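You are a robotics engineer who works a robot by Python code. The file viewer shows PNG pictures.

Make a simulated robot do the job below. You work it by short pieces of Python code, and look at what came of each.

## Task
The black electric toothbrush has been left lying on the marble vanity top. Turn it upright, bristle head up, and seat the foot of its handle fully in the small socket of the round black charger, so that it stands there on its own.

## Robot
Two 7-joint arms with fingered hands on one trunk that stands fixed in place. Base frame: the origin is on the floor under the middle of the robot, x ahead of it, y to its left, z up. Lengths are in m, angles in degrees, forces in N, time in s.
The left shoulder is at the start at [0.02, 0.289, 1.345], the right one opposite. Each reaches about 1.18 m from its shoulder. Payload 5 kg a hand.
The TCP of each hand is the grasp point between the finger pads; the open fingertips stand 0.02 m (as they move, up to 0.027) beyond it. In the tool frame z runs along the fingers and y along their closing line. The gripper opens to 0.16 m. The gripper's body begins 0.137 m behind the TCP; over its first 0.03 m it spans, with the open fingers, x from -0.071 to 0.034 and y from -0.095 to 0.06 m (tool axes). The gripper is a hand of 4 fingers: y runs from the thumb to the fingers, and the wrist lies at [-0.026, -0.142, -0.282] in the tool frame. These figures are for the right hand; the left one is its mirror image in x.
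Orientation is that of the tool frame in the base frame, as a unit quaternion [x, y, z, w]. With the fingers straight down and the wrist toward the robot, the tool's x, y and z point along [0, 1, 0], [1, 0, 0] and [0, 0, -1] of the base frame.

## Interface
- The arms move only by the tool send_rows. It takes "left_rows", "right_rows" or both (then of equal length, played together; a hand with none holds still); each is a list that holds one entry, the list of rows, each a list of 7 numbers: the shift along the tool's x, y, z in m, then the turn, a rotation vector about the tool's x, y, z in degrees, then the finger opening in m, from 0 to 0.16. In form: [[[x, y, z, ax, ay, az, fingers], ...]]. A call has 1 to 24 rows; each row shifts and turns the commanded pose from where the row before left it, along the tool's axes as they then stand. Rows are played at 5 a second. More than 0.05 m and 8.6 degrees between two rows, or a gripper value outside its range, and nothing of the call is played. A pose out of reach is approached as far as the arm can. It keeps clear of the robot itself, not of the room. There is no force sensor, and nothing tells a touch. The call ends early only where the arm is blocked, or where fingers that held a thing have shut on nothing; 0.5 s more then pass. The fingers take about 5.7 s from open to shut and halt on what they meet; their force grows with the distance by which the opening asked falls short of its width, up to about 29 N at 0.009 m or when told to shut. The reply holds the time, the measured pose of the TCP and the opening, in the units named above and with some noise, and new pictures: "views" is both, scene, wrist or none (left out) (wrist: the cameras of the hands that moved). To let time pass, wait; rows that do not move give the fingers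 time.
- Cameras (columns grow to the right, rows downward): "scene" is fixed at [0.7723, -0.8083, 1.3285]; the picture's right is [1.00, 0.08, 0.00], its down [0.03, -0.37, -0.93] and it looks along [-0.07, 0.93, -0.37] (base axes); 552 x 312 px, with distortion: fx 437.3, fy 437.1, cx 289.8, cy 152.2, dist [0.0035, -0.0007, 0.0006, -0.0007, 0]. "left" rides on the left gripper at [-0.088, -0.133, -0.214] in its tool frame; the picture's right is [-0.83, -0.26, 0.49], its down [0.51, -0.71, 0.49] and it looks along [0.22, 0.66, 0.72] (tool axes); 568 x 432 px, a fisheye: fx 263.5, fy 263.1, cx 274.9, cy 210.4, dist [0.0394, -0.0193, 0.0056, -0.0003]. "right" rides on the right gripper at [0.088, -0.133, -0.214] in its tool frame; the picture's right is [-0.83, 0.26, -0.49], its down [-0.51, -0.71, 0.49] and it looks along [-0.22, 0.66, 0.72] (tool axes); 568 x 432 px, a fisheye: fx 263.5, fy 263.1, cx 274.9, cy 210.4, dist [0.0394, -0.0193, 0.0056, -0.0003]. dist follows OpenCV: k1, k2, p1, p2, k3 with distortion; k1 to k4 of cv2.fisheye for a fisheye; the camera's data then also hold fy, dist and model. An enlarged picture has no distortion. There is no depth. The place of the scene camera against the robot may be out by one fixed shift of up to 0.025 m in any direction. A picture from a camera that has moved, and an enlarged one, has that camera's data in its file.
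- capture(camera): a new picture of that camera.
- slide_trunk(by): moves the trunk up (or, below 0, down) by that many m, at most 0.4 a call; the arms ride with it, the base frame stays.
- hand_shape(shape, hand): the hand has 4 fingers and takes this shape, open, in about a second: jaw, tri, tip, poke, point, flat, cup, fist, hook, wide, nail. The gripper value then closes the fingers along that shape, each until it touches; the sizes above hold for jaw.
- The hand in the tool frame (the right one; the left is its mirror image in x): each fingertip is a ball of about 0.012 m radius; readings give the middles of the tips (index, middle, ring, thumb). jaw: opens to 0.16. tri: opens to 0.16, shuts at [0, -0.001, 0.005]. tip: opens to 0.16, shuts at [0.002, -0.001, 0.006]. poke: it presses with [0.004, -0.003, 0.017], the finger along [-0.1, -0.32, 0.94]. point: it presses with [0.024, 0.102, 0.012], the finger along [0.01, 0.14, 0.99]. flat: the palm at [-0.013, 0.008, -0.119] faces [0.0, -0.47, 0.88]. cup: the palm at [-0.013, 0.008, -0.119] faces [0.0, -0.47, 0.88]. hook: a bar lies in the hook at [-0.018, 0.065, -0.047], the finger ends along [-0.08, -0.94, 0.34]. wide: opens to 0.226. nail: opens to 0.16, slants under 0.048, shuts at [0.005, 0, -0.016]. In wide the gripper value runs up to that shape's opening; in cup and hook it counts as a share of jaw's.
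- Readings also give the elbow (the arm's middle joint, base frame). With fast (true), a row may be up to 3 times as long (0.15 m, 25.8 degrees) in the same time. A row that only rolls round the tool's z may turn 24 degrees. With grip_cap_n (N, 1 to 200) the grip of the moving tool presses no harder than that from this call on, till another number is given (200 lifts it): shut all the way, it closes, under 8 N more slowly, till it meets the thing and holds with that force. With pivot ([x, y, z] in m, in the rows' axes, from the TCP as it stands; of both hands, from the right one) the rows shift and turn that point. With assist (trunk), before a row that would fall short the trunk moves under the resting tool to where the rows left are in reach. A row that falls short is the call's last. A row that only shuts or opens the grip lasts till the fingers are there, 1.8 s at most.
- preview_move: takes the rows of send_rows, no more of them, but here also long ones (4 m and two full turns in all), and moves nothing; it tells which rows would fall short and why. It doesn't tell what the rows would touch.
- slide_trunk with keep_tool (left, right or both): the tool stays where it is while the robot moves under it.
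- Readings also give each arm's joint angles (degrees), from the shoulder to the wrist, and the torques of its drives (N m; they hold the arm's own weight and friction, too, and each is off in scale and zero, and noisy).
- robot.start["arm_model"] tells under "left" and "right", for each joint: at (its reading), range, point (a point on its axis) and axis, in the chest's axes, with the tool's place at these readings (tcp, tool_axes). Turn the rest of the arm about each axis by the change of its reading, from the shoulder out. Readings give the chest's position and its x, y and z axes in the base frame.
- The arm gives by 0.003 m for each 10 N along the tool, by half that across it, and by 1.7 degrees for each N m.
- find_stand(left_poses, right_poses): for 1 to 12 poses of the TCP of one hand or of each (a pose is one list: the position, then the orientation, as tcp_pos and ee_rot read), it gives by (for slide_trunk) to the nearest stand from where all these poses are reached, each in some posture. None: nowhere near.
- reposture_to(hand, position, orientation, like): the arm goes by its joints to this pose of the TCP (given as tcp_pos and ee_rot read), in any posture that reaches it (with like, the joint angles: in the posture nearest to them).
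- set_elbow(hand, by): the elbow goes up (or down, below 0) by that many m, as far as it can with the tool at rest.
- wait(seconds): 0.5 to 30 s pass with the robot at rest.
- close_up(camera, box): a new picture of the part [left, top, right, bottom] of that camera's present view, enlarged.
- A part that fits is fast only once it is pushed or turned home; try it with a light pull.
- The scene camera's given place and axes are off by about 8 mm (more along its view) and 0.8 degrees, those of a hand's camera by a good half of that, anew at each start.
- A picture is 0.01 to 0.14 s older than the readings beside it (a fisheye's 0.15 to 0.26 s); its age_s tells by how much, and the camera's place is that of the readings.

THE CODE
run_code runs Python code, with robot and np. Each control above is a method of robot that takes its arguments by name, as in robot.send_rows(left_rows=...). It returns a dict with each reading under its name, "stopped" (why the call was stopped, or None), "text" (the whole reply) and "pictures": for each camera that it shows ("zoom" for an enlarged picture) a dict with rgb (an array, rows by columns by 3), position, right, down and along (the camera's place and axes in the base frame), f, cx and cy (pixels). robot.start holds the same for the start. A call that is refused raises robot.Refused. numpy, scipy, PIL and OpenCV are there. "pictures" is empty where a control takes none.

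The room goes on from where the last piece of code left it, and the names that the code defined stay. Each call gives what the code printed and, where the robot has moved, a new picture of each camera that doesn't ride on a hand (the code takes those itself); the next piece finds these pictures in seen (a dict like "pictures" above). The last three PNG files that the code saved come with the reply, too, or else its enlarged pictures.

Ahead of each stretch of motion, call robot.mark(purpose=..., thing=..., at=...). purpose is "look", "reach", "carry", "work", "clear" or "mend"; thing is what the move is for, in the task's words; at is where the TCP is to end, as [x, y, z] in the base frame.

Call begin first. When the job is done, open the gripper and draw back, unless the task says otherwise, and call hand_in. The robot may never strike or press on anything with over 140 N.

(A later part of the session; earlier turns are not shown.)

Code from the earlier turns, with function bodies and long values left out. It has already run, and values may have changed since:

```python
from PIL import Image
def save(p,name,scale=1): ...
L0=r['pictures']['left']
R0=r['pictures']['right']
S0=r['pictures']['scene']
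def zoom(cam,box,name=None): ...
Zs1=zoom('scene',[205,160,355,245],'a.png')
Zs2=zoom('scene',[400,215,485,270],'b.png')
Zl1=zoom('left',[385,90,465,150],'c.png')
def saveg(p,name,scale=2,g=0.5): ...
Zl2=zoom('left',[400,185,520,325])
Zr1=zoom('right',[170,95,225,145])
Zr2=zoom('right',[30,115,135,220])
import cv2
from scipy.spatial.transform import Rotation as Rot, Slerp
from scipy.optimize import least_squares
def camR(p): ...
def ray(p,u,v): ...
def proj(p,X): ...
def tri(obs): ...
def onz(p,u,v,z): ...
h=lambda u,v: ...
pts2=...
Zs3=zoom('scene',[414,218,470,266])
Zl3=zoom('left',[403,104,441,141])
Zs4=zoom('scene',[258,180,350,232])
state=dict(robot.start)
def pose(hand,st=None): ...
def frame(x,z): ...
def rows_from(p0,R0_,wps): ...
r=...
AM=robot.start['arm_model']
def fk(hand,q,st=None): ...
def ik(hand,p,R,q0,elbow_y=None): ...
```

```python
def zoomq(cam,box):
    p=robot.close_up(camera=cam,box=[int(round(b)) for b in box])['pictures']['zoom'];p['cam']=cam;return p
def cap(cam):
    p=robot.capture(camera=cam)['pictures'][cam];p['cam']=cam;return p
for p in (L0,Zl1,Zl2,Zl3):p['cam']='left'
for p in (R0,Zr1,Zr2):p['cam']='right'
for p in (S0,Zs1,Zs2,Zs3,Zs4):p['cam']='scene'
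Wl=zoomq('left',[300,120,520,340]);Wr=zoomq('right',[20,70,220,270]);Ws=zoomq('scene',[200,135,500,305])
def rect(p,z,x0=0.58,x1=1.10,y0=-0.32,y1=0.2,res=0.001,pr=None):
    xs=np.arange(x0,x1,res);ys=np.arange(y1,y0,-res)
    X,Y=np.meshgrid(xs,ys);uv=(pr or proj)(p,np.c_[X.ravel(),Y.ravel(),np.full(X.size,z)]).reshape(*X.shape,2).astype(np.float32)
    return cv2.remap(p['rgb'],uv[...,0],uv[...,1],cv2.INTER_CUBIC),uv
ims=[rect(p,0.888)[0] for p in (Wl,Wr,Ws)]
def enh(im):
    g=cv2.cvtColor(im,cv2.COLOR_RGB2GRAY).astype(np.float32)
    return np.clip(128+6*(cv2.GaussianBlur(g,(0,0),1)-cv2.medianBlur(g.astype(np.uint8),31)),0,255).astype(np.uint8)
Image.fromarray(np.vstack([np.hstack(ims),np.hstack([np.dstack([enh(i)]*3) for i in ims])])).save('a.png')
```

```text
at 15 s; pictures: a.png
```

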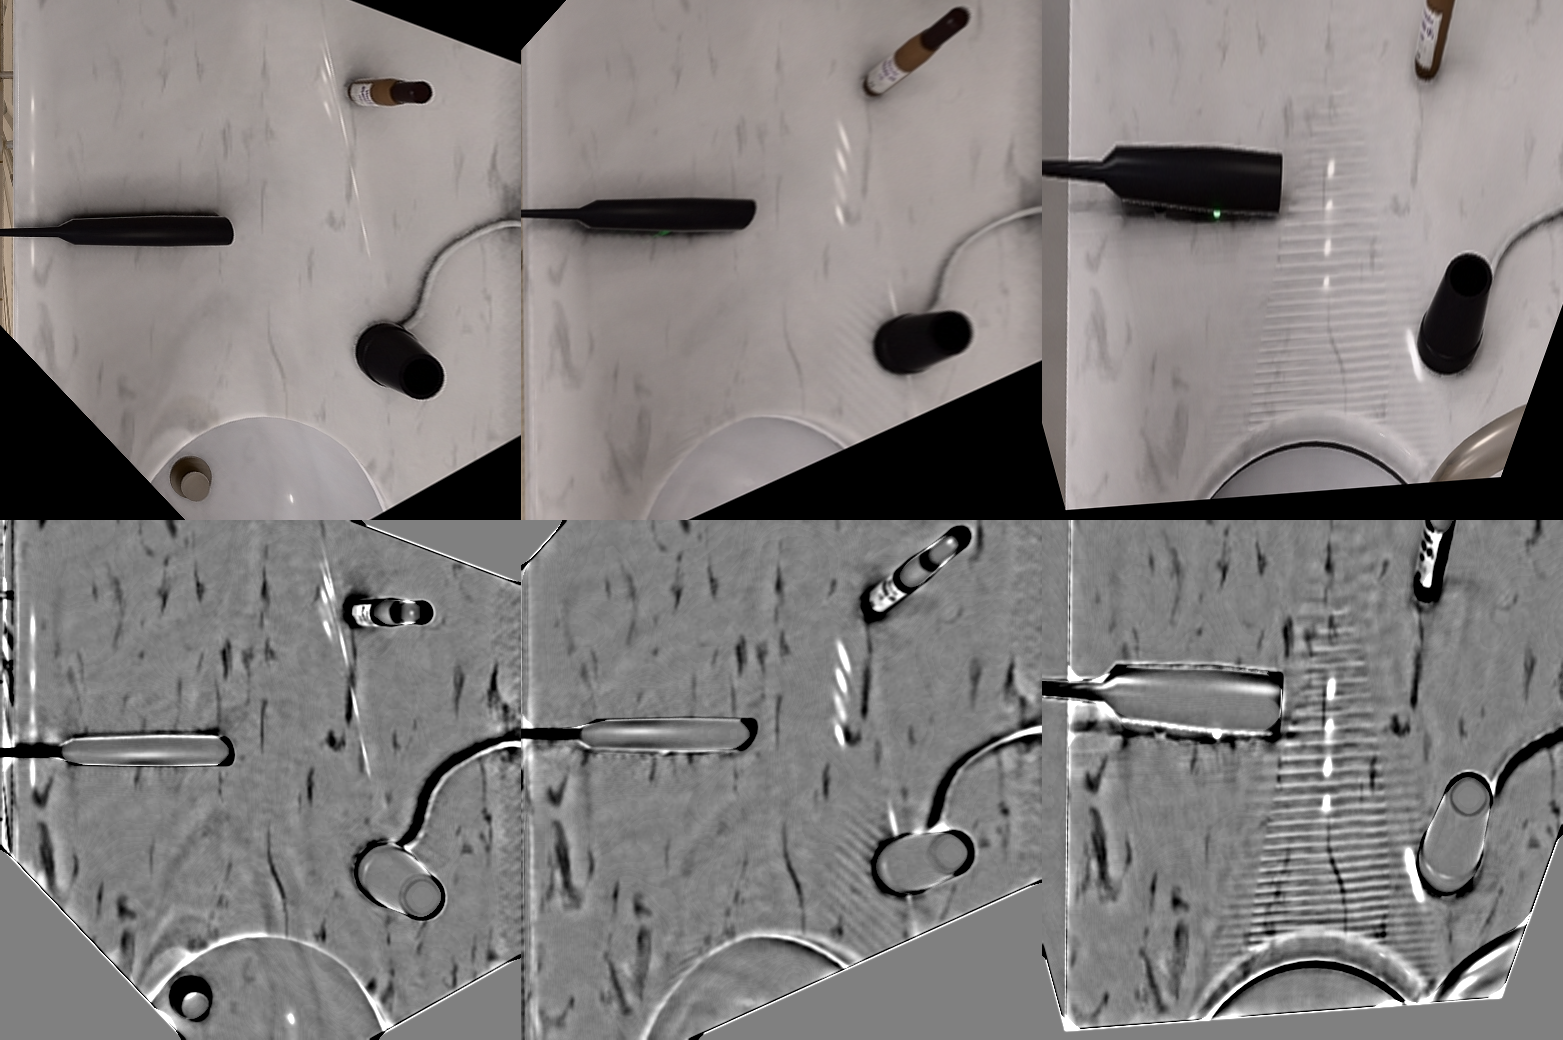

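```python
from scipy.ndimage import map_coordinates
DEL={c:np.zeros(6) for c in ('left','right','scene')}
def corr(p,D=None):
    d=(D or DEL)[p['cam']];Rn=camR(p);Rc=Rn@Rot.from_rotvec(d[3:]).as_matrix()
    q=dict(p);q['position']=p['position']+Rn@d[:3];q['right'],q['down'],q['along']=Rc.T;return q
def rays(p,uv):
    uv=np.atleast_2d(uv).astype(float);fy=p.get('fy',p['f'])
    K=np.array([[p['f'],0,p['cx']],[0,fy,p['cy']],[0,0,1]]);m=p.get('model')
    if m=='fisheye': xy=cv2.fisheye.undistortPoints(uv[None],K,np.array(p['dist']))[0]
    elif m=='radial': xy=cv2.undistortPoints(uv[:,None],K,np.array(p['dist']))[:,0]
    else: xy=np.c_[(uv[:,0]-p['cx'])/p['f'],(uv[:,1]-p['cy'])/fy]
    d=np.c_[xy,np.ones(len(xy))]@camR(p).T
    return np.array(p['position']),d/np.linalg.norm(d,axis=1)[:,None]
def onplane(p,uv,z):
    o,d=rays(p,uv);return o+d*((z-o[2])/d[:,2])[:,None]
feat_px=[(108,72),(195,62),(135,32),(200,22),(265,66),(232,138),(192,112),(42,272),(45,338),(122,388),(68,382),(275,355),(310,268),(335,220),(468,293),(460,158),(130,432),(262,190),(480,325),(150,170)]
FE=np.array([[0.58+u*.001,0.2-v*.001] for u,v in feat_px])
def patch(p,xy,z,half,res=0.0005):
    n=int(round(half/res));g=np.arange(-n,n+1)*res
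    X,Y=np.meshgrid(xy[0]+g,xy[1]-g);uv=proj(p,np.c_[X.ravel(),Y.ravel(),np.full(X.size,z)]).reshape(*X.shape,2).astype(np.float32)
    im=cv2.remap(cv2.cvtColor(p['rgb'],cv2.COLOR_RGB2GRAY).astype(np.float32),uv[...,0],uv[...,1],cv2.INTER_CUBIC)
    return np.clip(cv2.GaussianBlur(im,(0,0),2)-cv2.GaussianBlur(im,(0,0),10),-20,8)
def match(pa,uva,pb,z,search=0.025,half=0.018):
    a,b=corr(pa),corr(pb);xy=onplane(a,uva,z)[0,:2]
    T=patch(a,xy,z,half);I=patch(b,xy,z,half+search)
    c=cv2.matchTemplate(I,T,cv2.TM_CCOEFF_NORMED);j,i=np.unravel_index(c.argmax(),c.shape)
    if min(i,j)==0 or max(i,j)==len(c)-1:return None,0
    di=.5*(c[j,i-1]-c[j,i+1])/(c[j,i-1]-2*c[j,i]+c[j,i+1]);dj=.5*(c[j-1,i]-c[j+1,i])/(c[j-1,i]-2*c[j,i]+c[j+1,i])
    n=(len(c)-1)/2;P=[xy[0]+(i+di-n)*.0005,xy[1]-(j+dj-n)*.0005,z]
    return proj(b,P)[0],c.max()
FUV=proj(Wl,np.c_[FE,np.full(len(FE),0.888)])
MATCH=[]
for k,uv in enumerate(FUV):
    out=[]
    for pb in (Wr,Ws):
        m,c=match(Wl,uv,pb,0.888)
        if m is not None:
            out.append((round(float(c),2),((onplane(pb,m,0.888)[0,:2]-FE[k])*1000).round(1)))
            if c>0.7:MATCH.append((Wl,uv,pb,m))
    print(k,FE[k],out)
def contour(p,thr=75,seed=None,step=4):
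    g=cv2.GaussianBlur(cv2.cvtColor(p['rgb'],cv2.COLOR_RGB2GRAY).astype(np.float32),(0,0),0.7)
    G=cv2.resize(g,None,fx=4,fy=4,interpolation=cv2.INTER_CUBIC)
    cs,_=cv2.findContours((G<thr).astype(np.uint8),cv2.RETR_EXTERNAL,cv2.CHAIN_APPROX_NONE)
    if seed is not None: cs=[c for c in cs if cv2.pointPolygonTest(c,(float(seed[0]*4),float(seed[1]*4)),False)>0]
    c=max(cs,key=cv2.contourArea)[::4*step,0].astype(float);c=(c+.5)/4-.5
    H,W=g.shape;return c[(c[:,0]>2)&(c[:,1]>2)&(c[:,0]<W-3)&(c[:,1]<H-3)]
for p in (Zl3,Zr1,Zs3):
    g=cv2.cvtColor(p['rgb'],cv2.COLOR_RGB2GRAY);print(np.bincount(g.ravel())[:30])
```

```text
0 [0.688 0.128] [(0.91, array([-7.9,  3.6]))]
1 [0.775 0.138] [(0.95, array([-7.3,  4.6]))]
2 [0.715 0.168] [(0.84, array([-8. ,  4.4])), (0.33, array([-10.1, -20. ]))]
3 [0.78  0.178] [(0.68, array([-7.8,  4.7])), (0.37, array([-1.3, 10.8]))]
4 [0.845 0.134] [(0.93, array([-6.7,  4.8]))]
5 [0.812 0.062] [(0.94, array([-6.5,  4.1])), (0.92, array([19.4, 22.1]))]
6 [0.772 0.088] [(0.46, array([-7.1,  3.7])), (0.41, array([18.2, 23. ]))]
7 [ 0.622 -0.072] [(0.81, array([-6.4,  1.3])), (0.79, array([10.2, 15.2]))]
8 [ 0.625 -0.138] [(0.89, array([-5.6,  1.5])), (0.88, array([10. , 12.5]))]
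9 [ 0.702 -0.188] [(0.94, array([-5. ,  2.3])), (0.95, array([11.9,  8.4]))]
10 [ 0.648 -0.182] [(0.51, array([-2.9, 14.6])), (0.46, array([12.3, 20.8]))]
11 [ 0.855 -0.155] [(0.93, array([-4.5,  3.1])), (0.56, array([18.9,  2.8]))]
12 [ 0.89  -0.068] [(0.95, array([-5.1,  4.7])), (0.61, array([20.3, 11.4]))]
13 [ 0.915 -0.02 ] [(0.79, array([-5.5,  5.4])), (0.92, array([22.4, 14.2]))]
14 [ 1.048 -0.093] [(0.82, array([-4.2,  6.1]))]
15 [1.04  0.042] [(0.91, array([-4.6,  6.8]))]
16 [ 0.71  -0.232] [(0.62, array([-4.6,  2.4])), (0.62, array([11.4,  6.1]))]
17 [0.842 0.01 ] [(0.73, array([-5.7,  5.3])), (0.56, array([19.2, 17.1]))]
18 [ 1.06  -0.125] [(0.81, array([-3.4,  6.1]))]
19 [0.73 0.03] [(0.76, array([  7.5, -15.6]))]
[9144 2985  337  135  129  209  320 1072 2763 2658 1057  893 2909 7104 7877 4840 2697 1590 1084  754  604  598  502  457  419  371  320  315  298
  292]
[4639 1627  221   98  148  167  477 1130 1167  765  663 1839 3518 3638 2735 2005 1597 1034  699  531  432  403  347  320  259  226  214  202  169
  154]
[5311 1635  172   69   44   80   98  182  229  435 1712 4304 6212 5944 4510 3037 1933 1279  906  732  565  462  428  389  337  278  308  283  270
  224]
at 15 s; pictures: none, as the robot has not moved
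```

```python
MATCH=MATCH[:-1]
def rev_dist(o,d,P0,ax,S,Rr,caps=True):
    # min over each ray of signed distance to solid of revolution with profile (S,Rr)
    w=o-P0; 
    da=d@ax; dp=d-np.outer(da,ax); wa=w@ax; wp=w-wa*ax
    t0=-(dp@wp)/(dp**2).sum(1)
    span=max(Rr)*1.3/np.sqrt((dp**2).sum(1))
    V=np.c_[np.r_[S[0],S,S[-1]],np.r_[-1,Rr,-1]]
    def sd(t):
        s=wa+da[:,None]*t; r=np.linalg.norm(wp+dp[:,None,:]*t[...,None],axis=2)
        best=np.full(s.shape,1e9)
        for a,b in zip(V[:-1],V[1:]):
            e=b-a;u=np.clip(((s-a[0])*e[0]+(r-a[1])*e[1])/(e@e+1e-18),0,1)
            best=np.minimum(best,np.hypot(s-a[0]-u*e[0],r-a[1]-u*e[1]))
        ins=(s>S[0])&(s<S[-1])&(r<np.interp(s,S,Rr))
        return np.where(ins,-best,best)
    g=np.linspace(-1,1,13)
    for it in range(4):
        t=t0[:,None]+span[:,None]*g;v=sd(t);k=v.argmin(1);t0=t[np.arange(len(k)),k];span=span/5
    return v.min(1),wa+da*t0
def inner(p,seed):
    q=dict(p);q['rgb']=p['rgb']
    return contour(q,4.0,seed,4)
CH=[(p,contour(p,85,None,8),inner(p,s)) for p,s in ((Zl3,(262,228)),(Zr1,(325,242)),(Zs3,(285,89)))]
BR=[(p,contour(p,70,s,5)) for p,s in ((Zl2,(170,195)),(Zr2,(400,270)),(Zs1,(350,160)),(Zs4,(300,130)))]
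B0=np.array([0.795,-0.025,0.905,0,0, 0.0135,0.0145,0.012,0.0045,0.0035, 0.06,0.148,0.163])
C0=np.array([0.957,-0.148,0.0305,0.029,0.0205,0.016,0.008,0.04])
def brush(b):
    ax=np.array([-1,b[3],b[4]]);ax/=np.linalg.norm(ax)
    return b[:3],ax,np.array([0,0.001,b[10],b[11],b[12],0.222]),np.array([b[5]-0.001,b[5],b[6],b[7],b[8],b[9]])
BR2=[]
for p,c in BR:
    o,d=rays(p,c);v,s=rev_dist(o,d,*brush(B0));BR2.append((p,c[s<0.195]))
BR=BR2
SIG={'left':[.003]*3+[np.radians(.3)]*3,'right':[.003]*3+[np.radians(.3)]*3,'scene':[.012,.012,.015]+[np.radians(.5)]*3}
def unpack(x):
    return {'left':x[0:6],'right':x[6:12],'scene':x[12:18]},x[18],x[19:27],x[27:40]
EXTRA=[]
def resid(x,parts=False):
    D,z,C,B=unpack(x);E={}
    E['prior']=np.concatenate([D[c]/SIG[c] for c in D])
    cache={}
    def cc(p):
        if id(p) not in cache:cache[id(p)]=corr(p,D)
        return cache[id(p)]
    E['match']=np.concatenate([(onplane(cc(a),ua,z)-onplane(cc(b),ub,z))[0,:2]/0.0007 for a,ua,b,ub in MATCH])
    e=[]
    for p,c,ci in CH:
        q=cc(p);o,d=rays(q,c)
        e.append(rev_dist(o,d,np.r_[C[:2],z],np.array([0,0,1.]),np.array([0,0.001,C[6]-.001,C[6],C[7]]),np.array([C[2]-.001,C[2],C[2],C[3],C[4]]))[0]/0.0015)
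        e.append((np.linalg.norm(onplane(q,ci,z+C[7])[:,:2]-C[:2],axis=1)-C[5])/0.0015)
    E['ch']=np.concatenate(e)
    E['br']=np.concatenate([rev_dist(*rays(cc(p),c),*brush(B))[0]/0.0015 for p,c in BR])
    for i,f in enumerate(EXTRA):E['x%d'%i]=f(D,x)
    return E if parts else np.concatenate(list(E.values()))
def solve(x,loss='soft_l1'):
    global DEL,ZC,CC,BB,X
    s=least_squares(resid,x,x_scale=0.003,diff_step=None,loss=loss,f_scale=2,max_nfev=25)
    X=s.x;DEL,ZC,CC,BB=unpack(X)
    sd=np.sqrt(np.diag(np.linalg.pinv(s.jac.T@s.jac)))
    for c in DEL:print(c,DEL[c][:3]*1000,np.degrees(DEL[c][3:]))
    print('z',ZC,sd[18]);print('C',CC,sd[19:21]);print('B',BB,sd[27:32])
    print({k:round(float(np.sqrt((v**2).mean())),2) for k,v in resid(X,True).items()})
solve(np.r_[np.zeros(18),0.888,C0,B0],'linear')
```

```text
left [ 5.6476 -1.3791 -4.2338] [-0.6729  0.4194  0.0972]
right [-3.2592 -5.4594  2.1683] [-0.6875 -0.0849  0.143 ]
scene [-17.4395  -0.6259  37.6203] [-0.3966 -0.7572 -0.2935]
z 0.8983745171573224 0.003957631553147004
C [ 0.9437 -0.1501  0.0514  0.0281  0.0201  0.0158  0.0008  0.0365] [0.0043 0.0024]
B [ 0.7788 -0.027   0.9049 -0.0129  0.0459  0.0168  0.0154  0.0077  0.0305  0.0017  0.133   0.1658 -0.3093] [0.0034 0.0018 0.0039 0.0038 0.0021]
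{'prior': 1.4, 'match': 1.34, 'ch': 0.27, 'br': 0.71}
at 15 s; pictures: none, as the robot has not moved
```

```python
def solve(x,loss='soft_l1'):
    global DEL,ZC,CC,BB,X
    lo=np.full(len(x),-np.inf);hi=-lo
    lo[21:27]=C0[2:]*0.8;hi[21:27]=C0[2:]*1.25
    lo[32:37]=B0[5:10]*0.7;hi[32:37]=B0[5:10]*1.3
    lo[37:40]=B0[10:]-.007;hi[37:40]=B0[10:]+.007
    s=least_squares(resid,x,x_scale=0.003,bounds=(lo,hi),loss=loss,f_scale=2,max_nfev=30)
    X=s.x;DEL,ZC,CC,BB=unpack(X)
    sd=np.sqrt(np.diag(np.linalg.pinv(s.jac.T@s.jac)))
    for c in DEL:print(c,DEL[c][:3]*1000,np.degrees(DEL[c][3:]))
    print('z',ZC,sd[18]);print('C',CC,sd[19:21]);print('B',BB,sd[27:32])
    print({k:round(float(np.sqrt((v**2).mean())),2) for k,v in resid(X,True).items()})
solve(np.r_[np.zeros(18),0.888,C0,B0])
def overlay(p,pts,name,scale=2,g=0.5,extra=None):
    a=(255*(p['rgb']/255.)**g).astype(np.uint8);a=cv2.resize(a,None,fx=scale,fy=scale,interpolation=cv2.INTER_CUBIC)
    for P,col in ((pts,(255,0,0)),(extra,(0,200,0))):
        if P is None:continue
        for u,v in P:
            if abs(u)<1e4 and abs(v)<1e4: cv2.circle(a,(int(round((u+.5)*scale-.5)),int(round((v+.5)*scale-.5))),2,col,-1)
    Image.fromarray(a).save(name)
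overlay(*BR[2],'a.png');overlay(CH[1][0],CH[1][1],'b.png',extra=CH[1][2])
```

```text
left [16.6778 -1.3632 -4.375 ] [-0.1717  0.686  -0.3741]
right [-4.4195 -9.4918  2.1478] [-0.8326  0.3523 -0.127 ]
scene [-19.7399 -10.042   50.5011] [-0.7029 -1.0216 -0.4619]
z 0.9111078064671735 0.007544978134638198
C [ 0.9315 -0.1553  0.0293  0.0258  0.0196  0.0153  0.0064  0.0368] [0.0099 0.0053]
B [ 0.7767 -0.0366  0.9188 -0.0082  0.0311  0.0139  0.0161  0.0143  0.0055  0.0025  0.0591  0.141   0.156 ] [0.0072 0.006  0.0074 0.0048 0.0026]
{'prior': 2.16, 'match': 1.27, 'ch': 2.06, 'br': 0.84}
at 15 s; pictures: a.png, b.png
```

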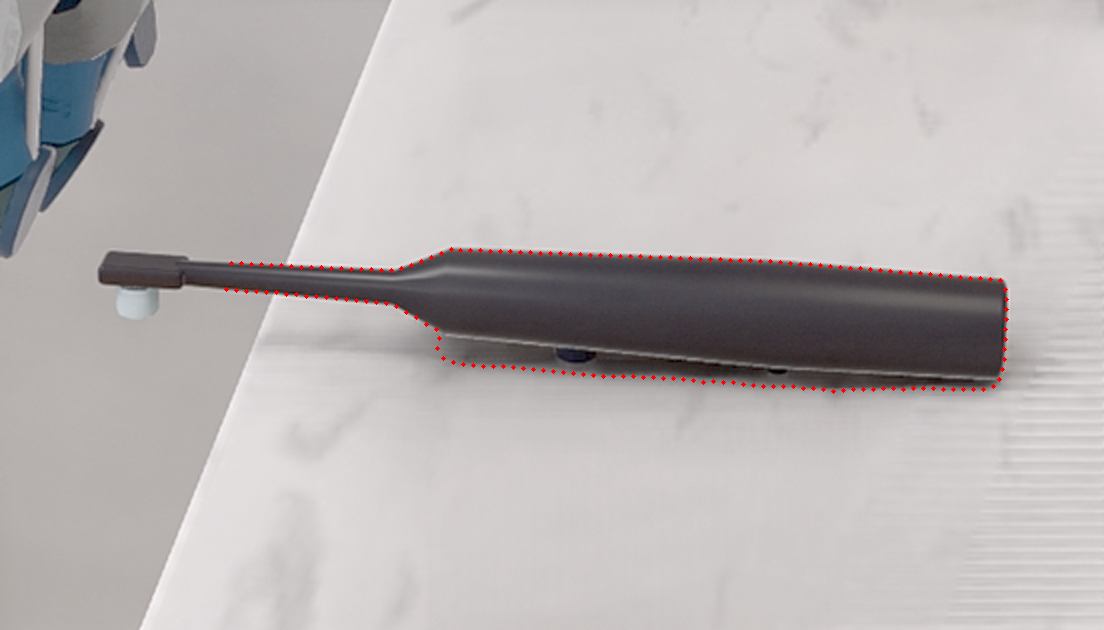

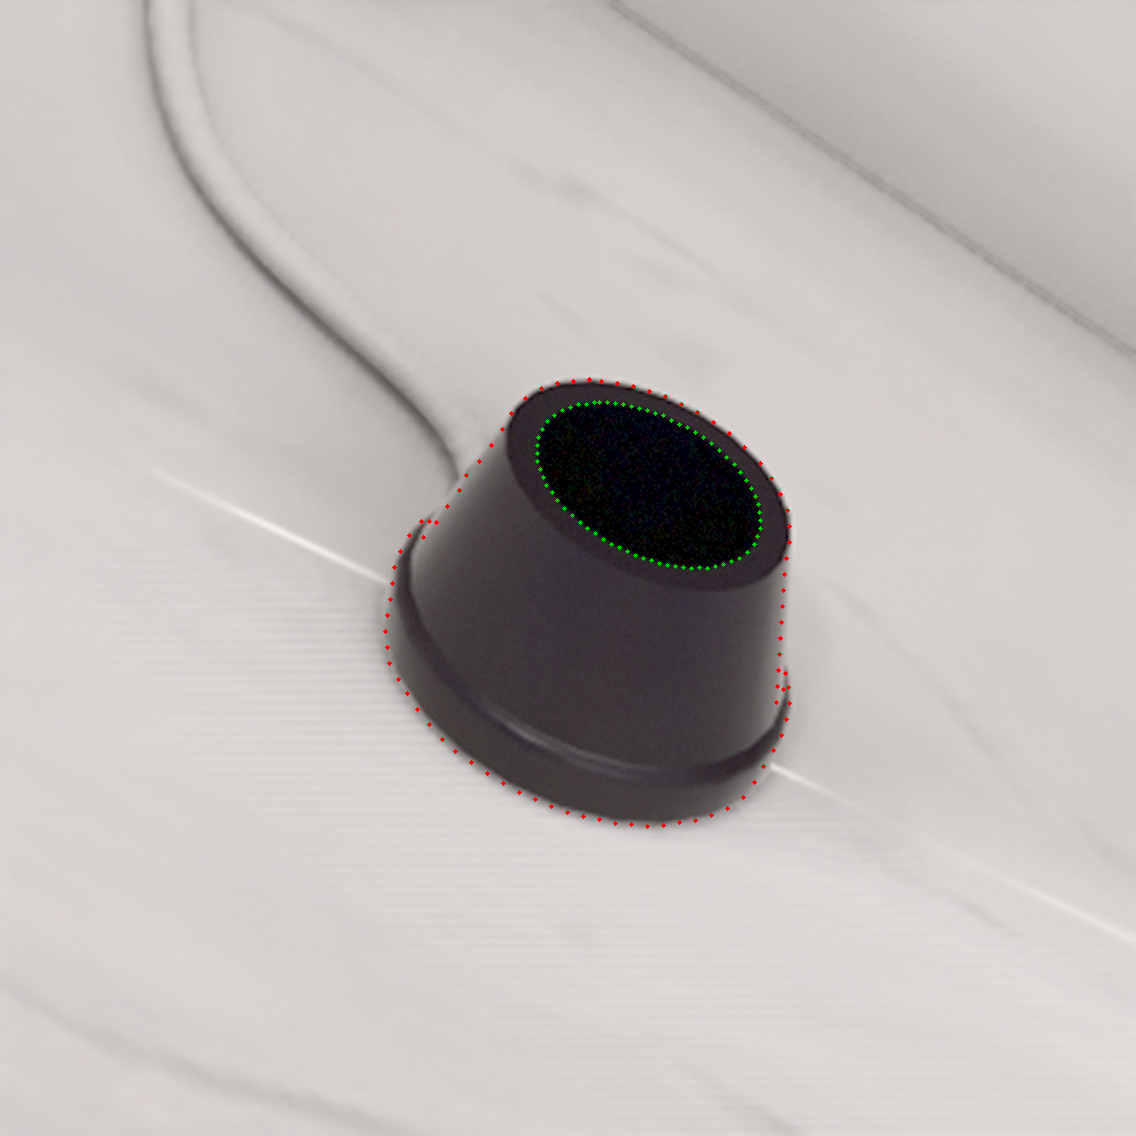

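```python
man={id(Zs4):[(92,304),(200,316),(400,335),(550,350),(700,362),(850,370),(980,377)],
id(Zl2):[(108,222),(160,283),(215,344),(300,428),(380,507),(450,578),(490,597),(522,612)],
id(Zr2):[(600,708),(660,697),(750,638),(830,584),(930,516),(1015,451)],id(Zs1):[(445,336),(640,356),(820,372),(990,380)]}
BRn=[]
for p,c in BR:
    m=(np.array(man[id(p)],float)-.5)/2
    dense=np.concatenate([np.linspace(a,b,20) for a,b in zip(m[:-1],m[1:])])
    keep=np.linalg.norm(c[:,None]-dense[None],axis=2).min(1)>(30 if p is Zs4 else 17)
    BRn.append((p,np.r_[c[keep],dense[::4]]))
BR=BRn
p,c,ci=CH[0];CH[0]=(p,c[c[:,0]>130],ci)
solve(np.r_[np.zeros(18),0.888,C0,B0])
print(resid(X,True)['match'].reshape(-1,2).round(1))
```

```text
left [ 0.7604  1.2978 -1.757 ] [-0.0411 -0.0123 -0.0915]
right [ 0.7905 -2.0493  1.7948] [-0.3998  0.368   0.2059]
scene [-7.4245  1.8785 15.9799] [-0.731  -0.6473 -0.4295]
z 0.8853142126178023 0.004727501107437287
C [ 0.9634 -0.1529  0.0298  0.0277  0.0208  0.0164  0.0087  0.0401] [0.0051 0.0029]
B [ 0.7986 -0.0271  0.898  -0.0021  0.027   0.0133  0.0143  0.0118  0.0057  0.0031  0.0604  0.1504  0.1632] [0.0036 0.0027 0.0046 0.0039 0.0024]
{'prior': 0.8, 'match': 0.56, 'ch': 0.24, 'br': 0.41}
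[[ 0.2 -0.4]
 [-0.  -0.2]
 [ 0.  -0.5]
 [-0.   0.7]
 [ 0.   0.3]
 [ 0.3 -0.5]
 [ 0.2 -0.3]
 [-0.   1.9]
 [-0.2 -1. ]
 [-0.3  0. ]
 [ 0.1 -1.3]
 [ 0.5 -0.2]
 [-0.   0.3]
 [ 0.2 -0.6]
 [ 0.4 -0.7]
 [ 0.2  0.2]
 [ 0.6 -0.2]
 [-0.1  0.2]
 [-0.3 -1.5]
 [-0.1 -0.3]]
at 15 s; pictures: none, as the robot has not moved
```

```python
def upd(r):
    for k,v in r.items():
        if k!='pictures':state[k]=v
    return r
def show():
    for k in ('stopped','t','right_tcp_pos','right_ee_rot','right_opening','right_fingertips','right_joint angles','right_joint torques','right_elbow','chest position'):print(k,state.get(k))
def tool_from_cam(p):
    Rc=camR(p);return Rc
CMD=[np.array(state['right_tcp_pos']),Rot.from_quat(state['right_ee_rot'])]
def play(wps,views='none',**kw):
    rows=rows_from(CMD[0],CMD[1],wps)
    a=np.array(rows);print('max step',np.linalg.norm(a[:,:3],axis=1).max().round(4),np.linalg.norm(a[:,3:6],axis=1).max().round(2),len(a))
    r=upd(robot.send_rows(right_rows=[rows],views=views,**kw))
    CMD[0],CMD[1]=np.array(wps[-1][0]),wps[-1][1]
    p,R=pose('right');print('err mm',(p-CMD[0])*1000,'deg',(R*CMD[1].inv()).as_rotvec(degrees=True));show();return r
ease=lambda t:0.5*t+0.5*(3*t*t-2*t**3)
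P0,AX,_,_=brush(BB)
tilt=np.radians(10);hx=np.array([AX[0],AX[1],0]);hx/=np.linalg.norm(hx)
Rg=frame(hx,-hx*np.sin(tilt)+np.array([0,0,-np.cos(tilt)]))
G=P0+AX*0.093
pre=G-Rg.apply([0,0,0.085])
print(G,pre)
robot.mark(purpose='reach',thing='black electric toothbrush',at=[float(v) for v in G-Rg.apply([0,0,0.01])])
r=upd(robot.hand_shape(shape='tri',hand='right'));show()
p,R=CMD;sl=Slerp([0,1],Rot.concatenate([R,Rg]));N=18;wps=[]
ctrl=pre+np.array([-0.015,-0.04,0.14])
for i in range(1,N+1):
    t=ease(i/N);wps.append(((1-t)**2*p+2*t*(1-t)*ctrl+t*t*pre,sl(min(t,1)),max(0.06,0.16-0.1*i/(N-2))))
print(robot.preview_move(right_rows=[rows_from(*CMD,wps)])['text'])
r=play(wps)
R1=cap('right');L1=cap('left');save(R1,'a.png',2);save(L1,'b.png',2)
```

```text
[ 0.7056 -0.0273  0.9006] [ 0.6909 -0.0273  0.9843]
stopped None
t 16.3
right_tcp_pos [0.5567, -0.3795, 1.1401]
right_ee_rot [0.708, 0.706, 0.0, -0.001]
right_opening 0.1578
right_fingertips [[0.0149, 0.0913, 0.0056], [-0.0154, 0.0917, 0.005], [-0.0445, -0.0113, -0.0824], [0.0002, -0.0934, 0.0033]]
right_joint angles [165.8, 12.2, -12.1, 132.6, -20.7, 5.4, 3.7]
right_joint torques [29.16, -7.65, 2.11, -17.32, -0.16, 4.11, 0.23]
right_elbow [0.161, -0.3887, 1.7577]
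chest position [0.0076, -0.0028, 1.3445]
every row is in reach
right fingertips at the last pose, as now bent (base frame): [[0.675, 0.065, 0.978], [0.705, 0.066, 0.982], [0.717, -0.037, 1.078], [0.69, -0.119, 0.983]]
max step 0.033 6.28 18
err mm [-0.679   1.3276  1.1413] deg [ 0.1043 -0.0982  0.0065]
stopped None
t 20.9
right_tcp_pos [0.6902, -0.026, 0.9854]
right_ee_rot [-0.001, 0.996, 0.001, 0.088]
right_opening 0.0735
right_fingertips [[0.015, 0.0424, 0.0072], [-0.0143, 0.0418, 0.0066], [-0.044, -0.0109, -0.0868], [-0.0007, -0.0587, 0.0054]]
right_joint angles [107.2, 26.1, 55.0, 91.1, -47.5, -29.5, -56.2]
right_joint torques [50.5, 1.49, 20.96, -8.19, 1.26, 2.98, 0.4]
right_elbow [0.4213, -0.4617, 1.4463]
chest position [0.0102, -0.0003, 1.3438]
at 21 s; pictures: scene, a.png, b.png
```

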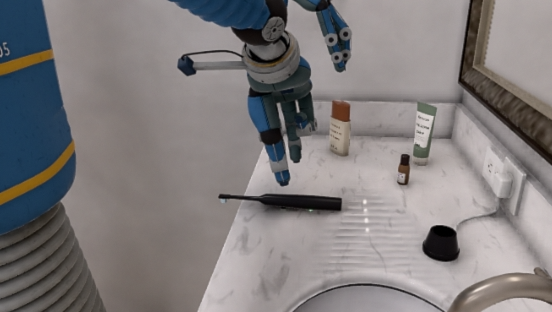

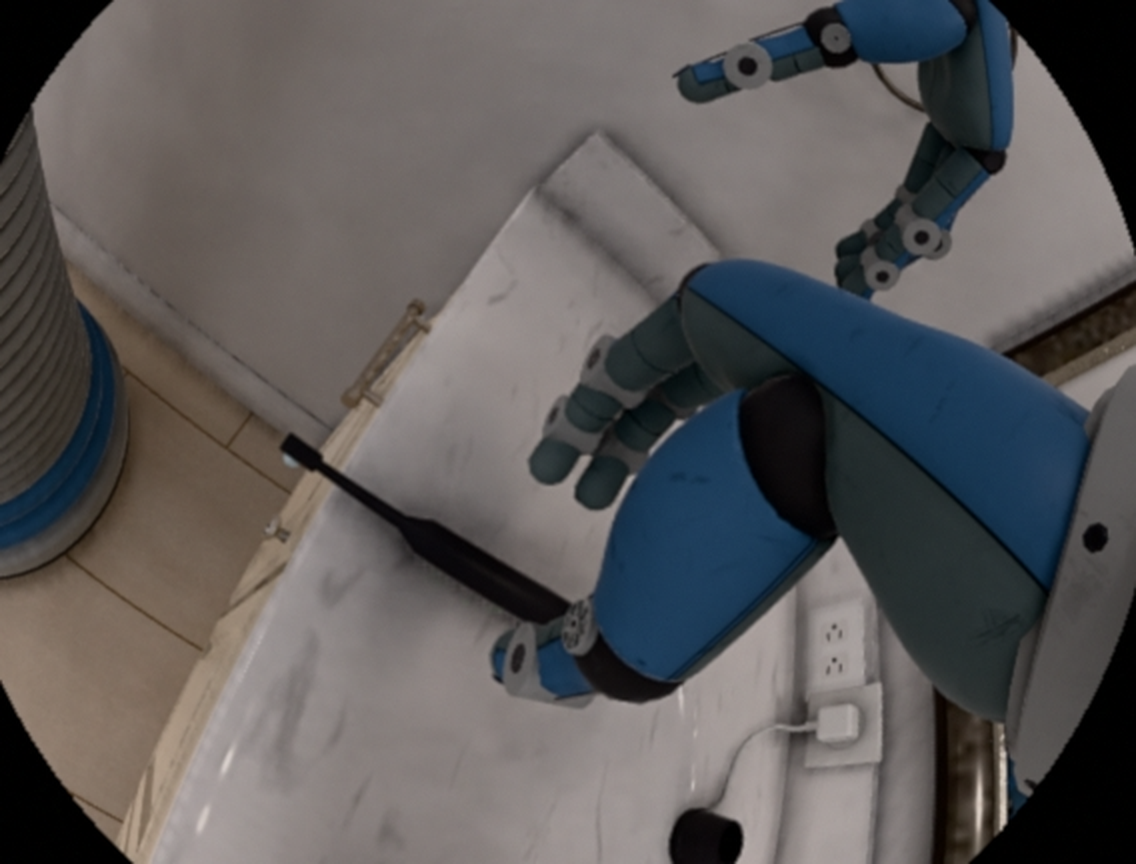

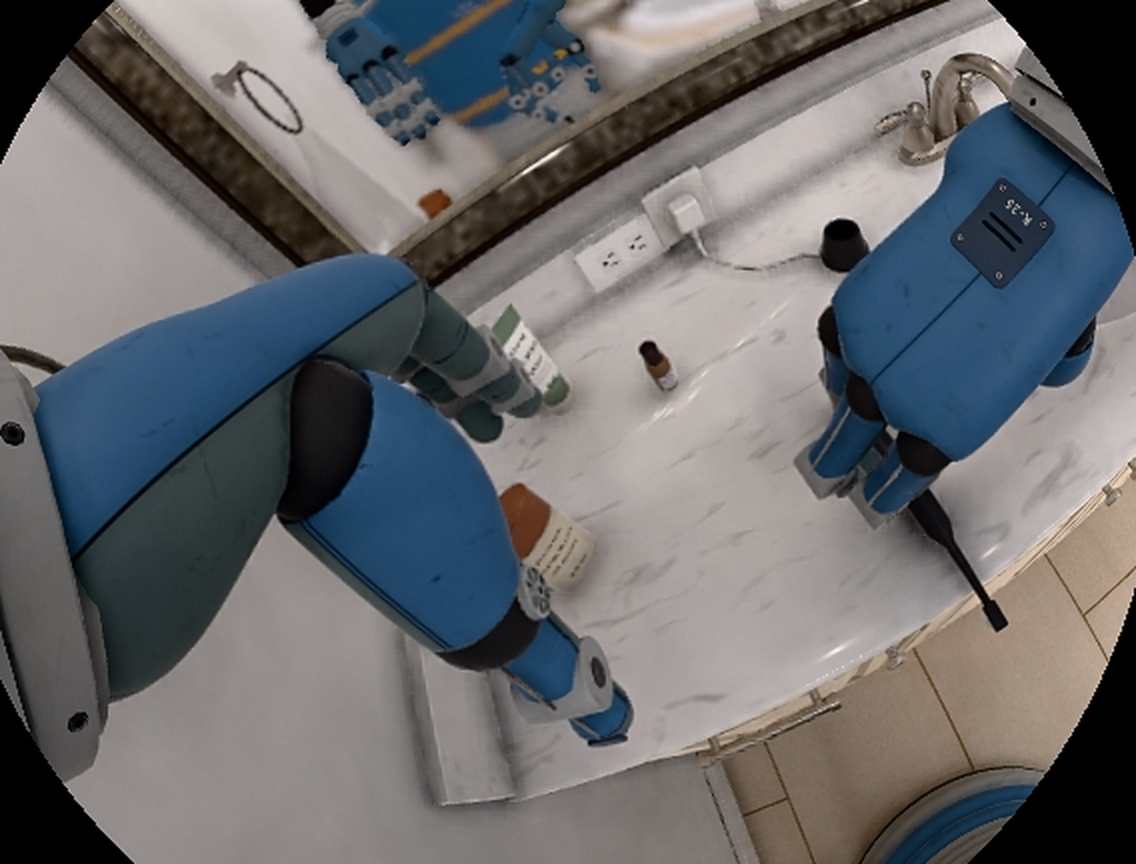

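```python
Wr1=zoomq('right',[110,205,335,430]);Zr3=zoomq('right',[250,195,330,275]);Zr4=zoomq('right',[280,330,400,431]);Zr5=zoomq('right',[130,190,290,320])
Zs5=zoomq('scene',[230,130,360,215])
saveg(Zr5,'a.png');saveg(Zr3,'b.png');saveg(Zs5,'c.png')
print(Zr3['position'],Zr5['position'],R1['position'])
```

```text
[ 0.5677 -0.1585  1.1791] [ 0.5677 -0.1585  1.1791] [ 0.5674 -0.1586  1.1791]
at 21 s; pictures: a.png, b.png, c.png
```

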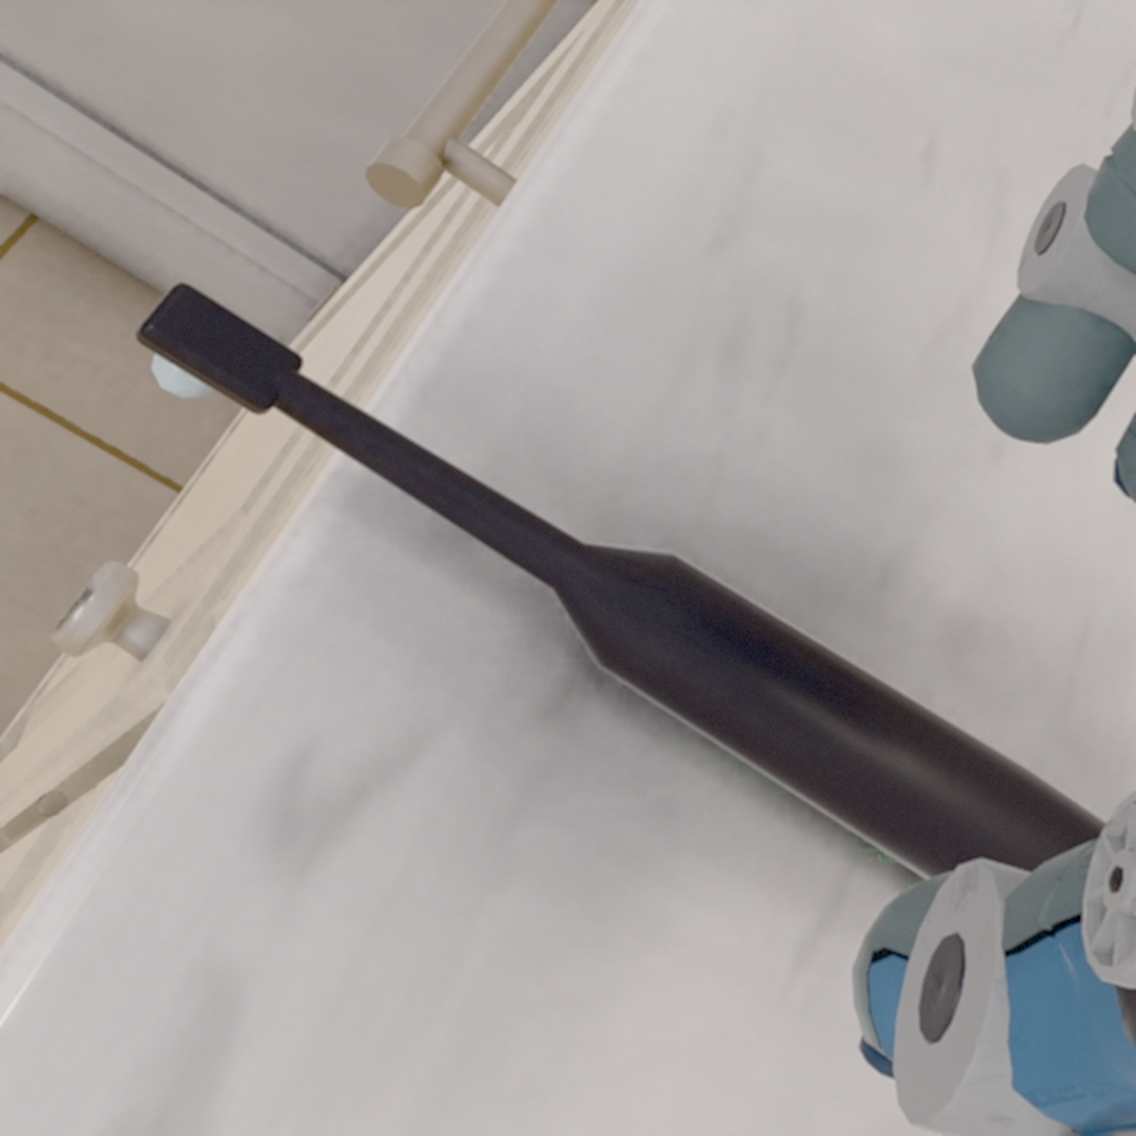

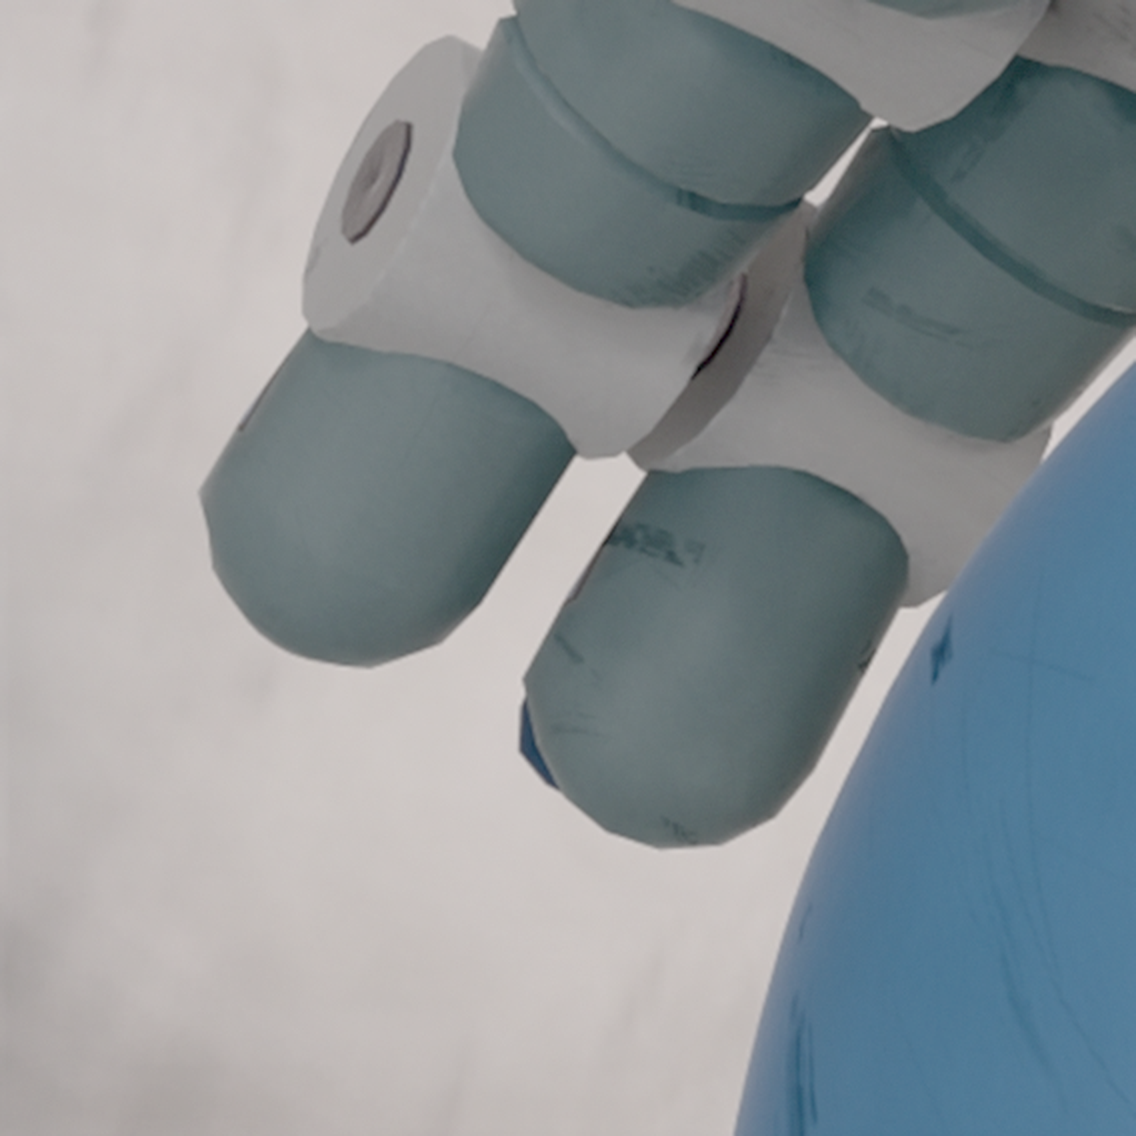

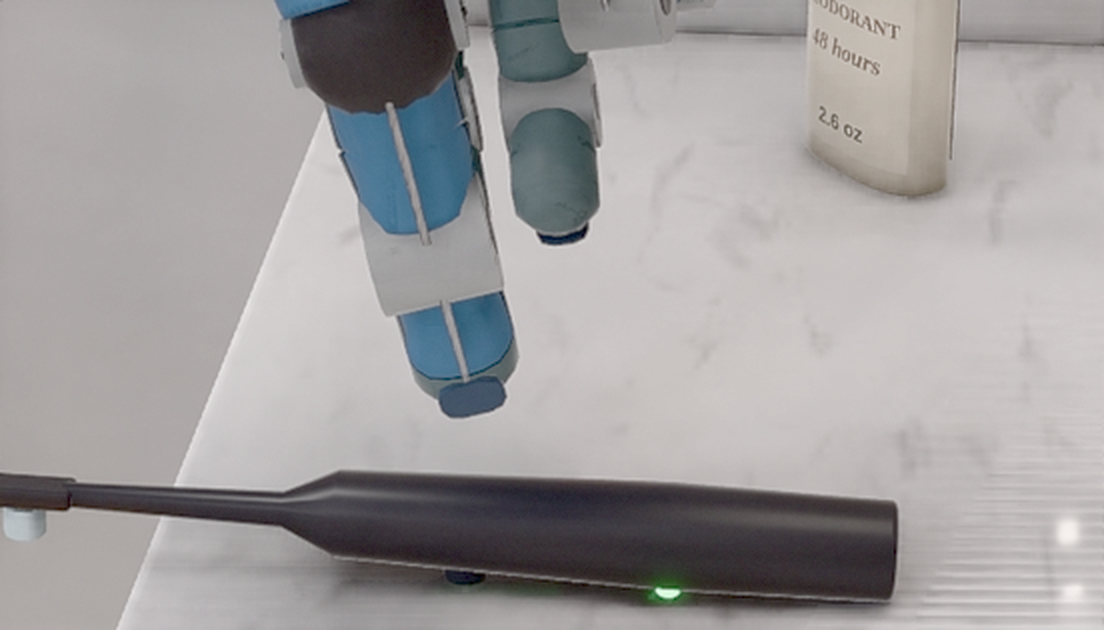

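```python
for k,uv in enumerate(FUV):
    for pb in (Wr1,Zr5):
        u=proj(corr(pb),onplane(corr(Wl),uv,ZC))[0]
        if u.min()<25 or u.max()>543:continue
        m,c=match(Wl,uv,pb,ZC,search=0.012)
        if m is not None:
            print(k,round(float(c),2),((onplane(corr(pb),m,ZC)-onplane(corr(Wl),uv,ZC))[0,:2]*1000).round(1))
            if c>0.75:MATCH.append((Wl,uv,pb,m))
mp=lambda L:(np.array(L,float)-.5)/2
def dens(L,n=4):
    m=mp(L);return np.concatenate([np.linspace(a,b,n,endpoint=False) for a,b in zip(m[:-1],m[1:])])
BR.append((Zr5,np.r_[dens([(420,447),(584,545),(673,556),(880,685),(1040,786),(1098,824)],6),dens([(400,485),(555,587),(600,663),(760,770),(925,877)],6)]))
tp,tR=pose('right');tips=tp+tR.apply(state['right_fingertips'])
KNOWN=[(Zr3,h(355,515),tips[0]),(Zr3,h(678,697),tips[1]),(Zs5,h(555,190),tips[1])]
def known(D,x):
    e=[]
    for p,uv,P in KNOWN:
        o,d=rays(corr(p,D),uv);e.append(np.cross(P-o,d[0])/0.0008)
    return np.concatenate(e)
EXTRA=[known]
print(known(DEL,X).reshape(-1,3)*0.8)
solve(X)
print(known(DEL,X).reshape(-1,3)*0.8)
def circ(c,r,n=40,ax=np.array([0,0,1.])):
    a=np.cross(ax,[0.3,1,0.1]);a/=np.linalg.norm(a);b=np.cross(ax,a);t=np.linspace(0,2*np.pi,n,endpoint=False)
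    return np.array(c)+r*(np.outer(np.cos(t),a)+np.outer(np.sin(t),b))
def chpts():return np.r_[circ([*CC[:2],ZC],CC[2]),circ([*CC[:2],ZC+CC[7]],CC[4]),circ([*CC[:2],ZC+CC[7]],CC[5])]
overlay(Zr4,proj(corr(Zr4),chpts()),'a.png',g=0.4)
```

```text
0 0.9 [8.1 2.4]
1 0.28 [-4.1 -6.3]
2 0.21 [-2.6 -5.4]
4 0.1 [ 3.5 -1.8]
5 0.66 [ 5.  -8.2]
6 0.2 [4.  8.6]
7 0.84 [7.4 0.5]
7 0.79 [7.5 0.4]
8 0.87 [7.5 0.9]
9 0.95 [8.  0.5]
11 0.95 [ 8.9 -0.2]
12 0.88 [ 9.6 -0.4]
19 0.48 [ 8.3 -0.3]
19 0.52 [9.  1.2]
[[ 0.0833 -4.0633 -3.3918]
 [ 0.5854 -5.1597 -4.0682]
 [-0.2514  0.6722  1.6485]]
left [0.8593 1.4341 2.7991] [ 0.0281 -0.0207  0.017 ]
right [-4.0585 -5.517   5.4746] [-0.4564  0.4138  0.2758]
scene [-6.7757  1.4302 25.2723] [-0.7488 -0.5537 -0.3691]
z 0.8857184246056132 0.0010989907624469129
C [ 0.9627 -0.15    0.0295  0.0274  0.0206  0.0162  0.0088  0.0398] [0.0014 0.0012]
B [ 0.7996 -0.0251  0.8984  0.0015  0.0272  0.0132  0.0141  0.0116  0.0054  0.0031  0.0611  0.149   0.162 ] [0.0009 0.001  0.0011 0.0033 0.0024]
{'prior': 1.11, 'match': 0.54, 'ch': 0.24, 'br': 0.43, 'x0': 0.39}
[[ 0.0723  0.3979  0.3773]
 [ 0.4707 -0.5013 -0.0895]
 [ 0.1746 -0.0876 -0.2391]]
at 21 s; pictures: a.png
```

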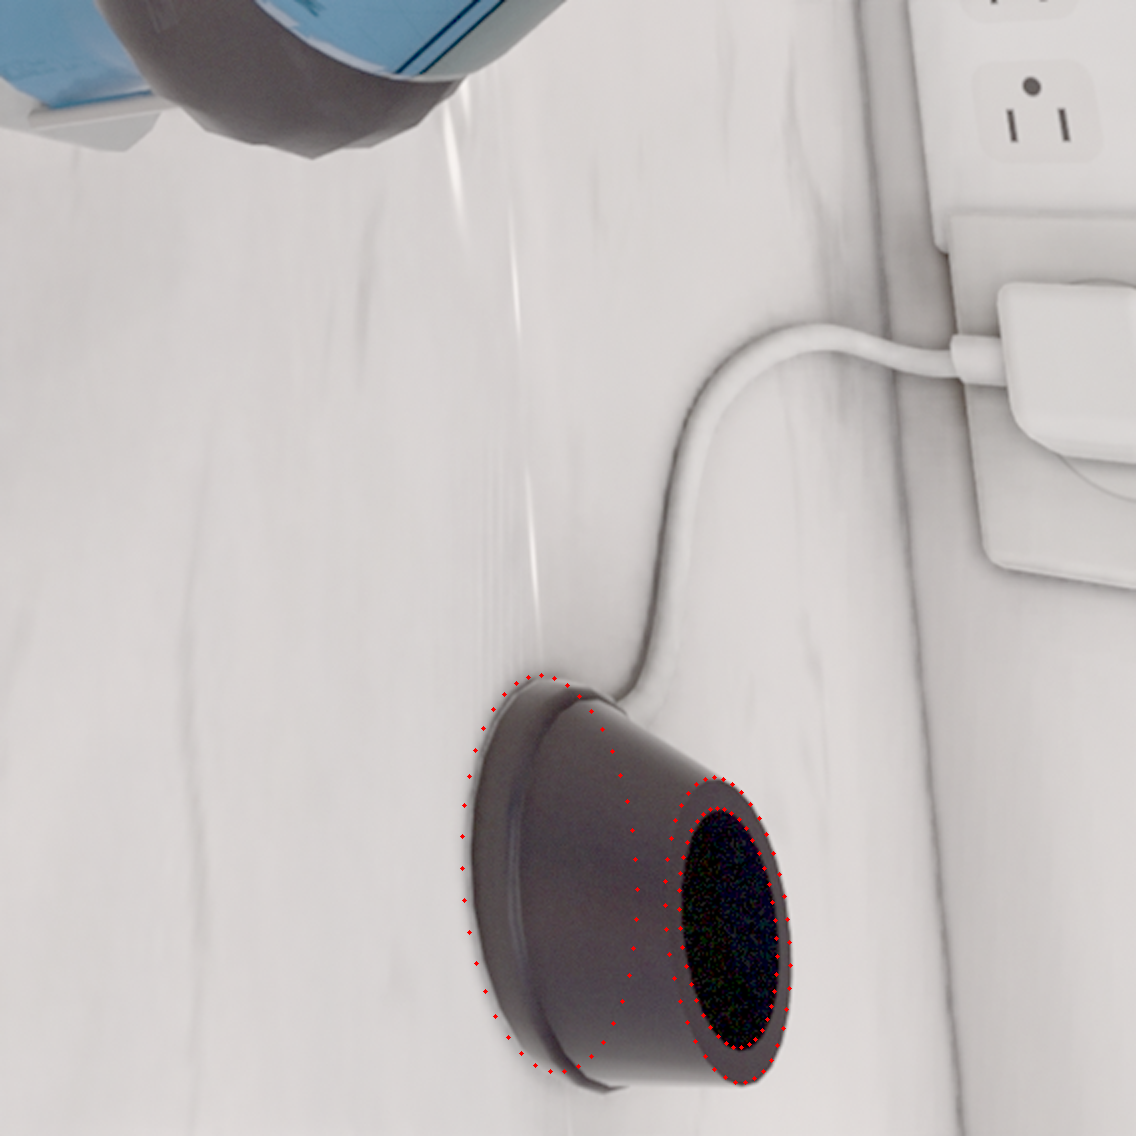

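```python
CH.append((Zr4,(lambda c:c[c[:,1]>356])(contour(Zr4,70,(310,450),8)),inner(Zr4,(365,465))))
solve(X)
Pn,e=tri([(corr(Zr3),*h(520,750)),(corr(Zs5),*h(541,243))]);print(tR.inv().apply(Pn-tips[1]),e)
Zs6=zoomq('scene',[262,140,312,192]);saveg(Zs6,'a.png',3)
Zl6=zoomq('left',[385,205,465,285]);saveg(Zl6,'b.png',2)
Zs7=zoomq('scene',[245,25,360,80]);saveg(Zs7,'c.png',3)
```

```text
left [1.0327 1.4657 2.6618] [ 0.0388 -0.0405  0.0122]
right [-4.0882 -5.3629  5.5744] [-0.4342  0.4156  0.2833]
scene [-6.9256  1.1508 25.4159] [-0.7632 -0.5435 -0.3765]
z 0.8858536665095234 0.0010823876248748049
C [ 0.9627 -0.15    0.0295  0.0272  0.0206  0.0162  0.009   0.0398] [0.0013 0.0012]
B [ 0.7996 -0.0252  0.8985  0.0015  0.0271  0.0132  0.0141  0.0116  0.0054  0.0031  0.061   0.1489  0.162 ] [0.0008 0.001  0.0011 0.0032 0.0024]
{'prior': 1.1, 'match': 0.55, 'ch': 0.23, 'br': 0.43, 'x0': 0.38}
[ 0.0056 -0.0019  0.0137] [0.0002, 0.0002]
at 21 s; pictures: a.png, b.png, c.png
```

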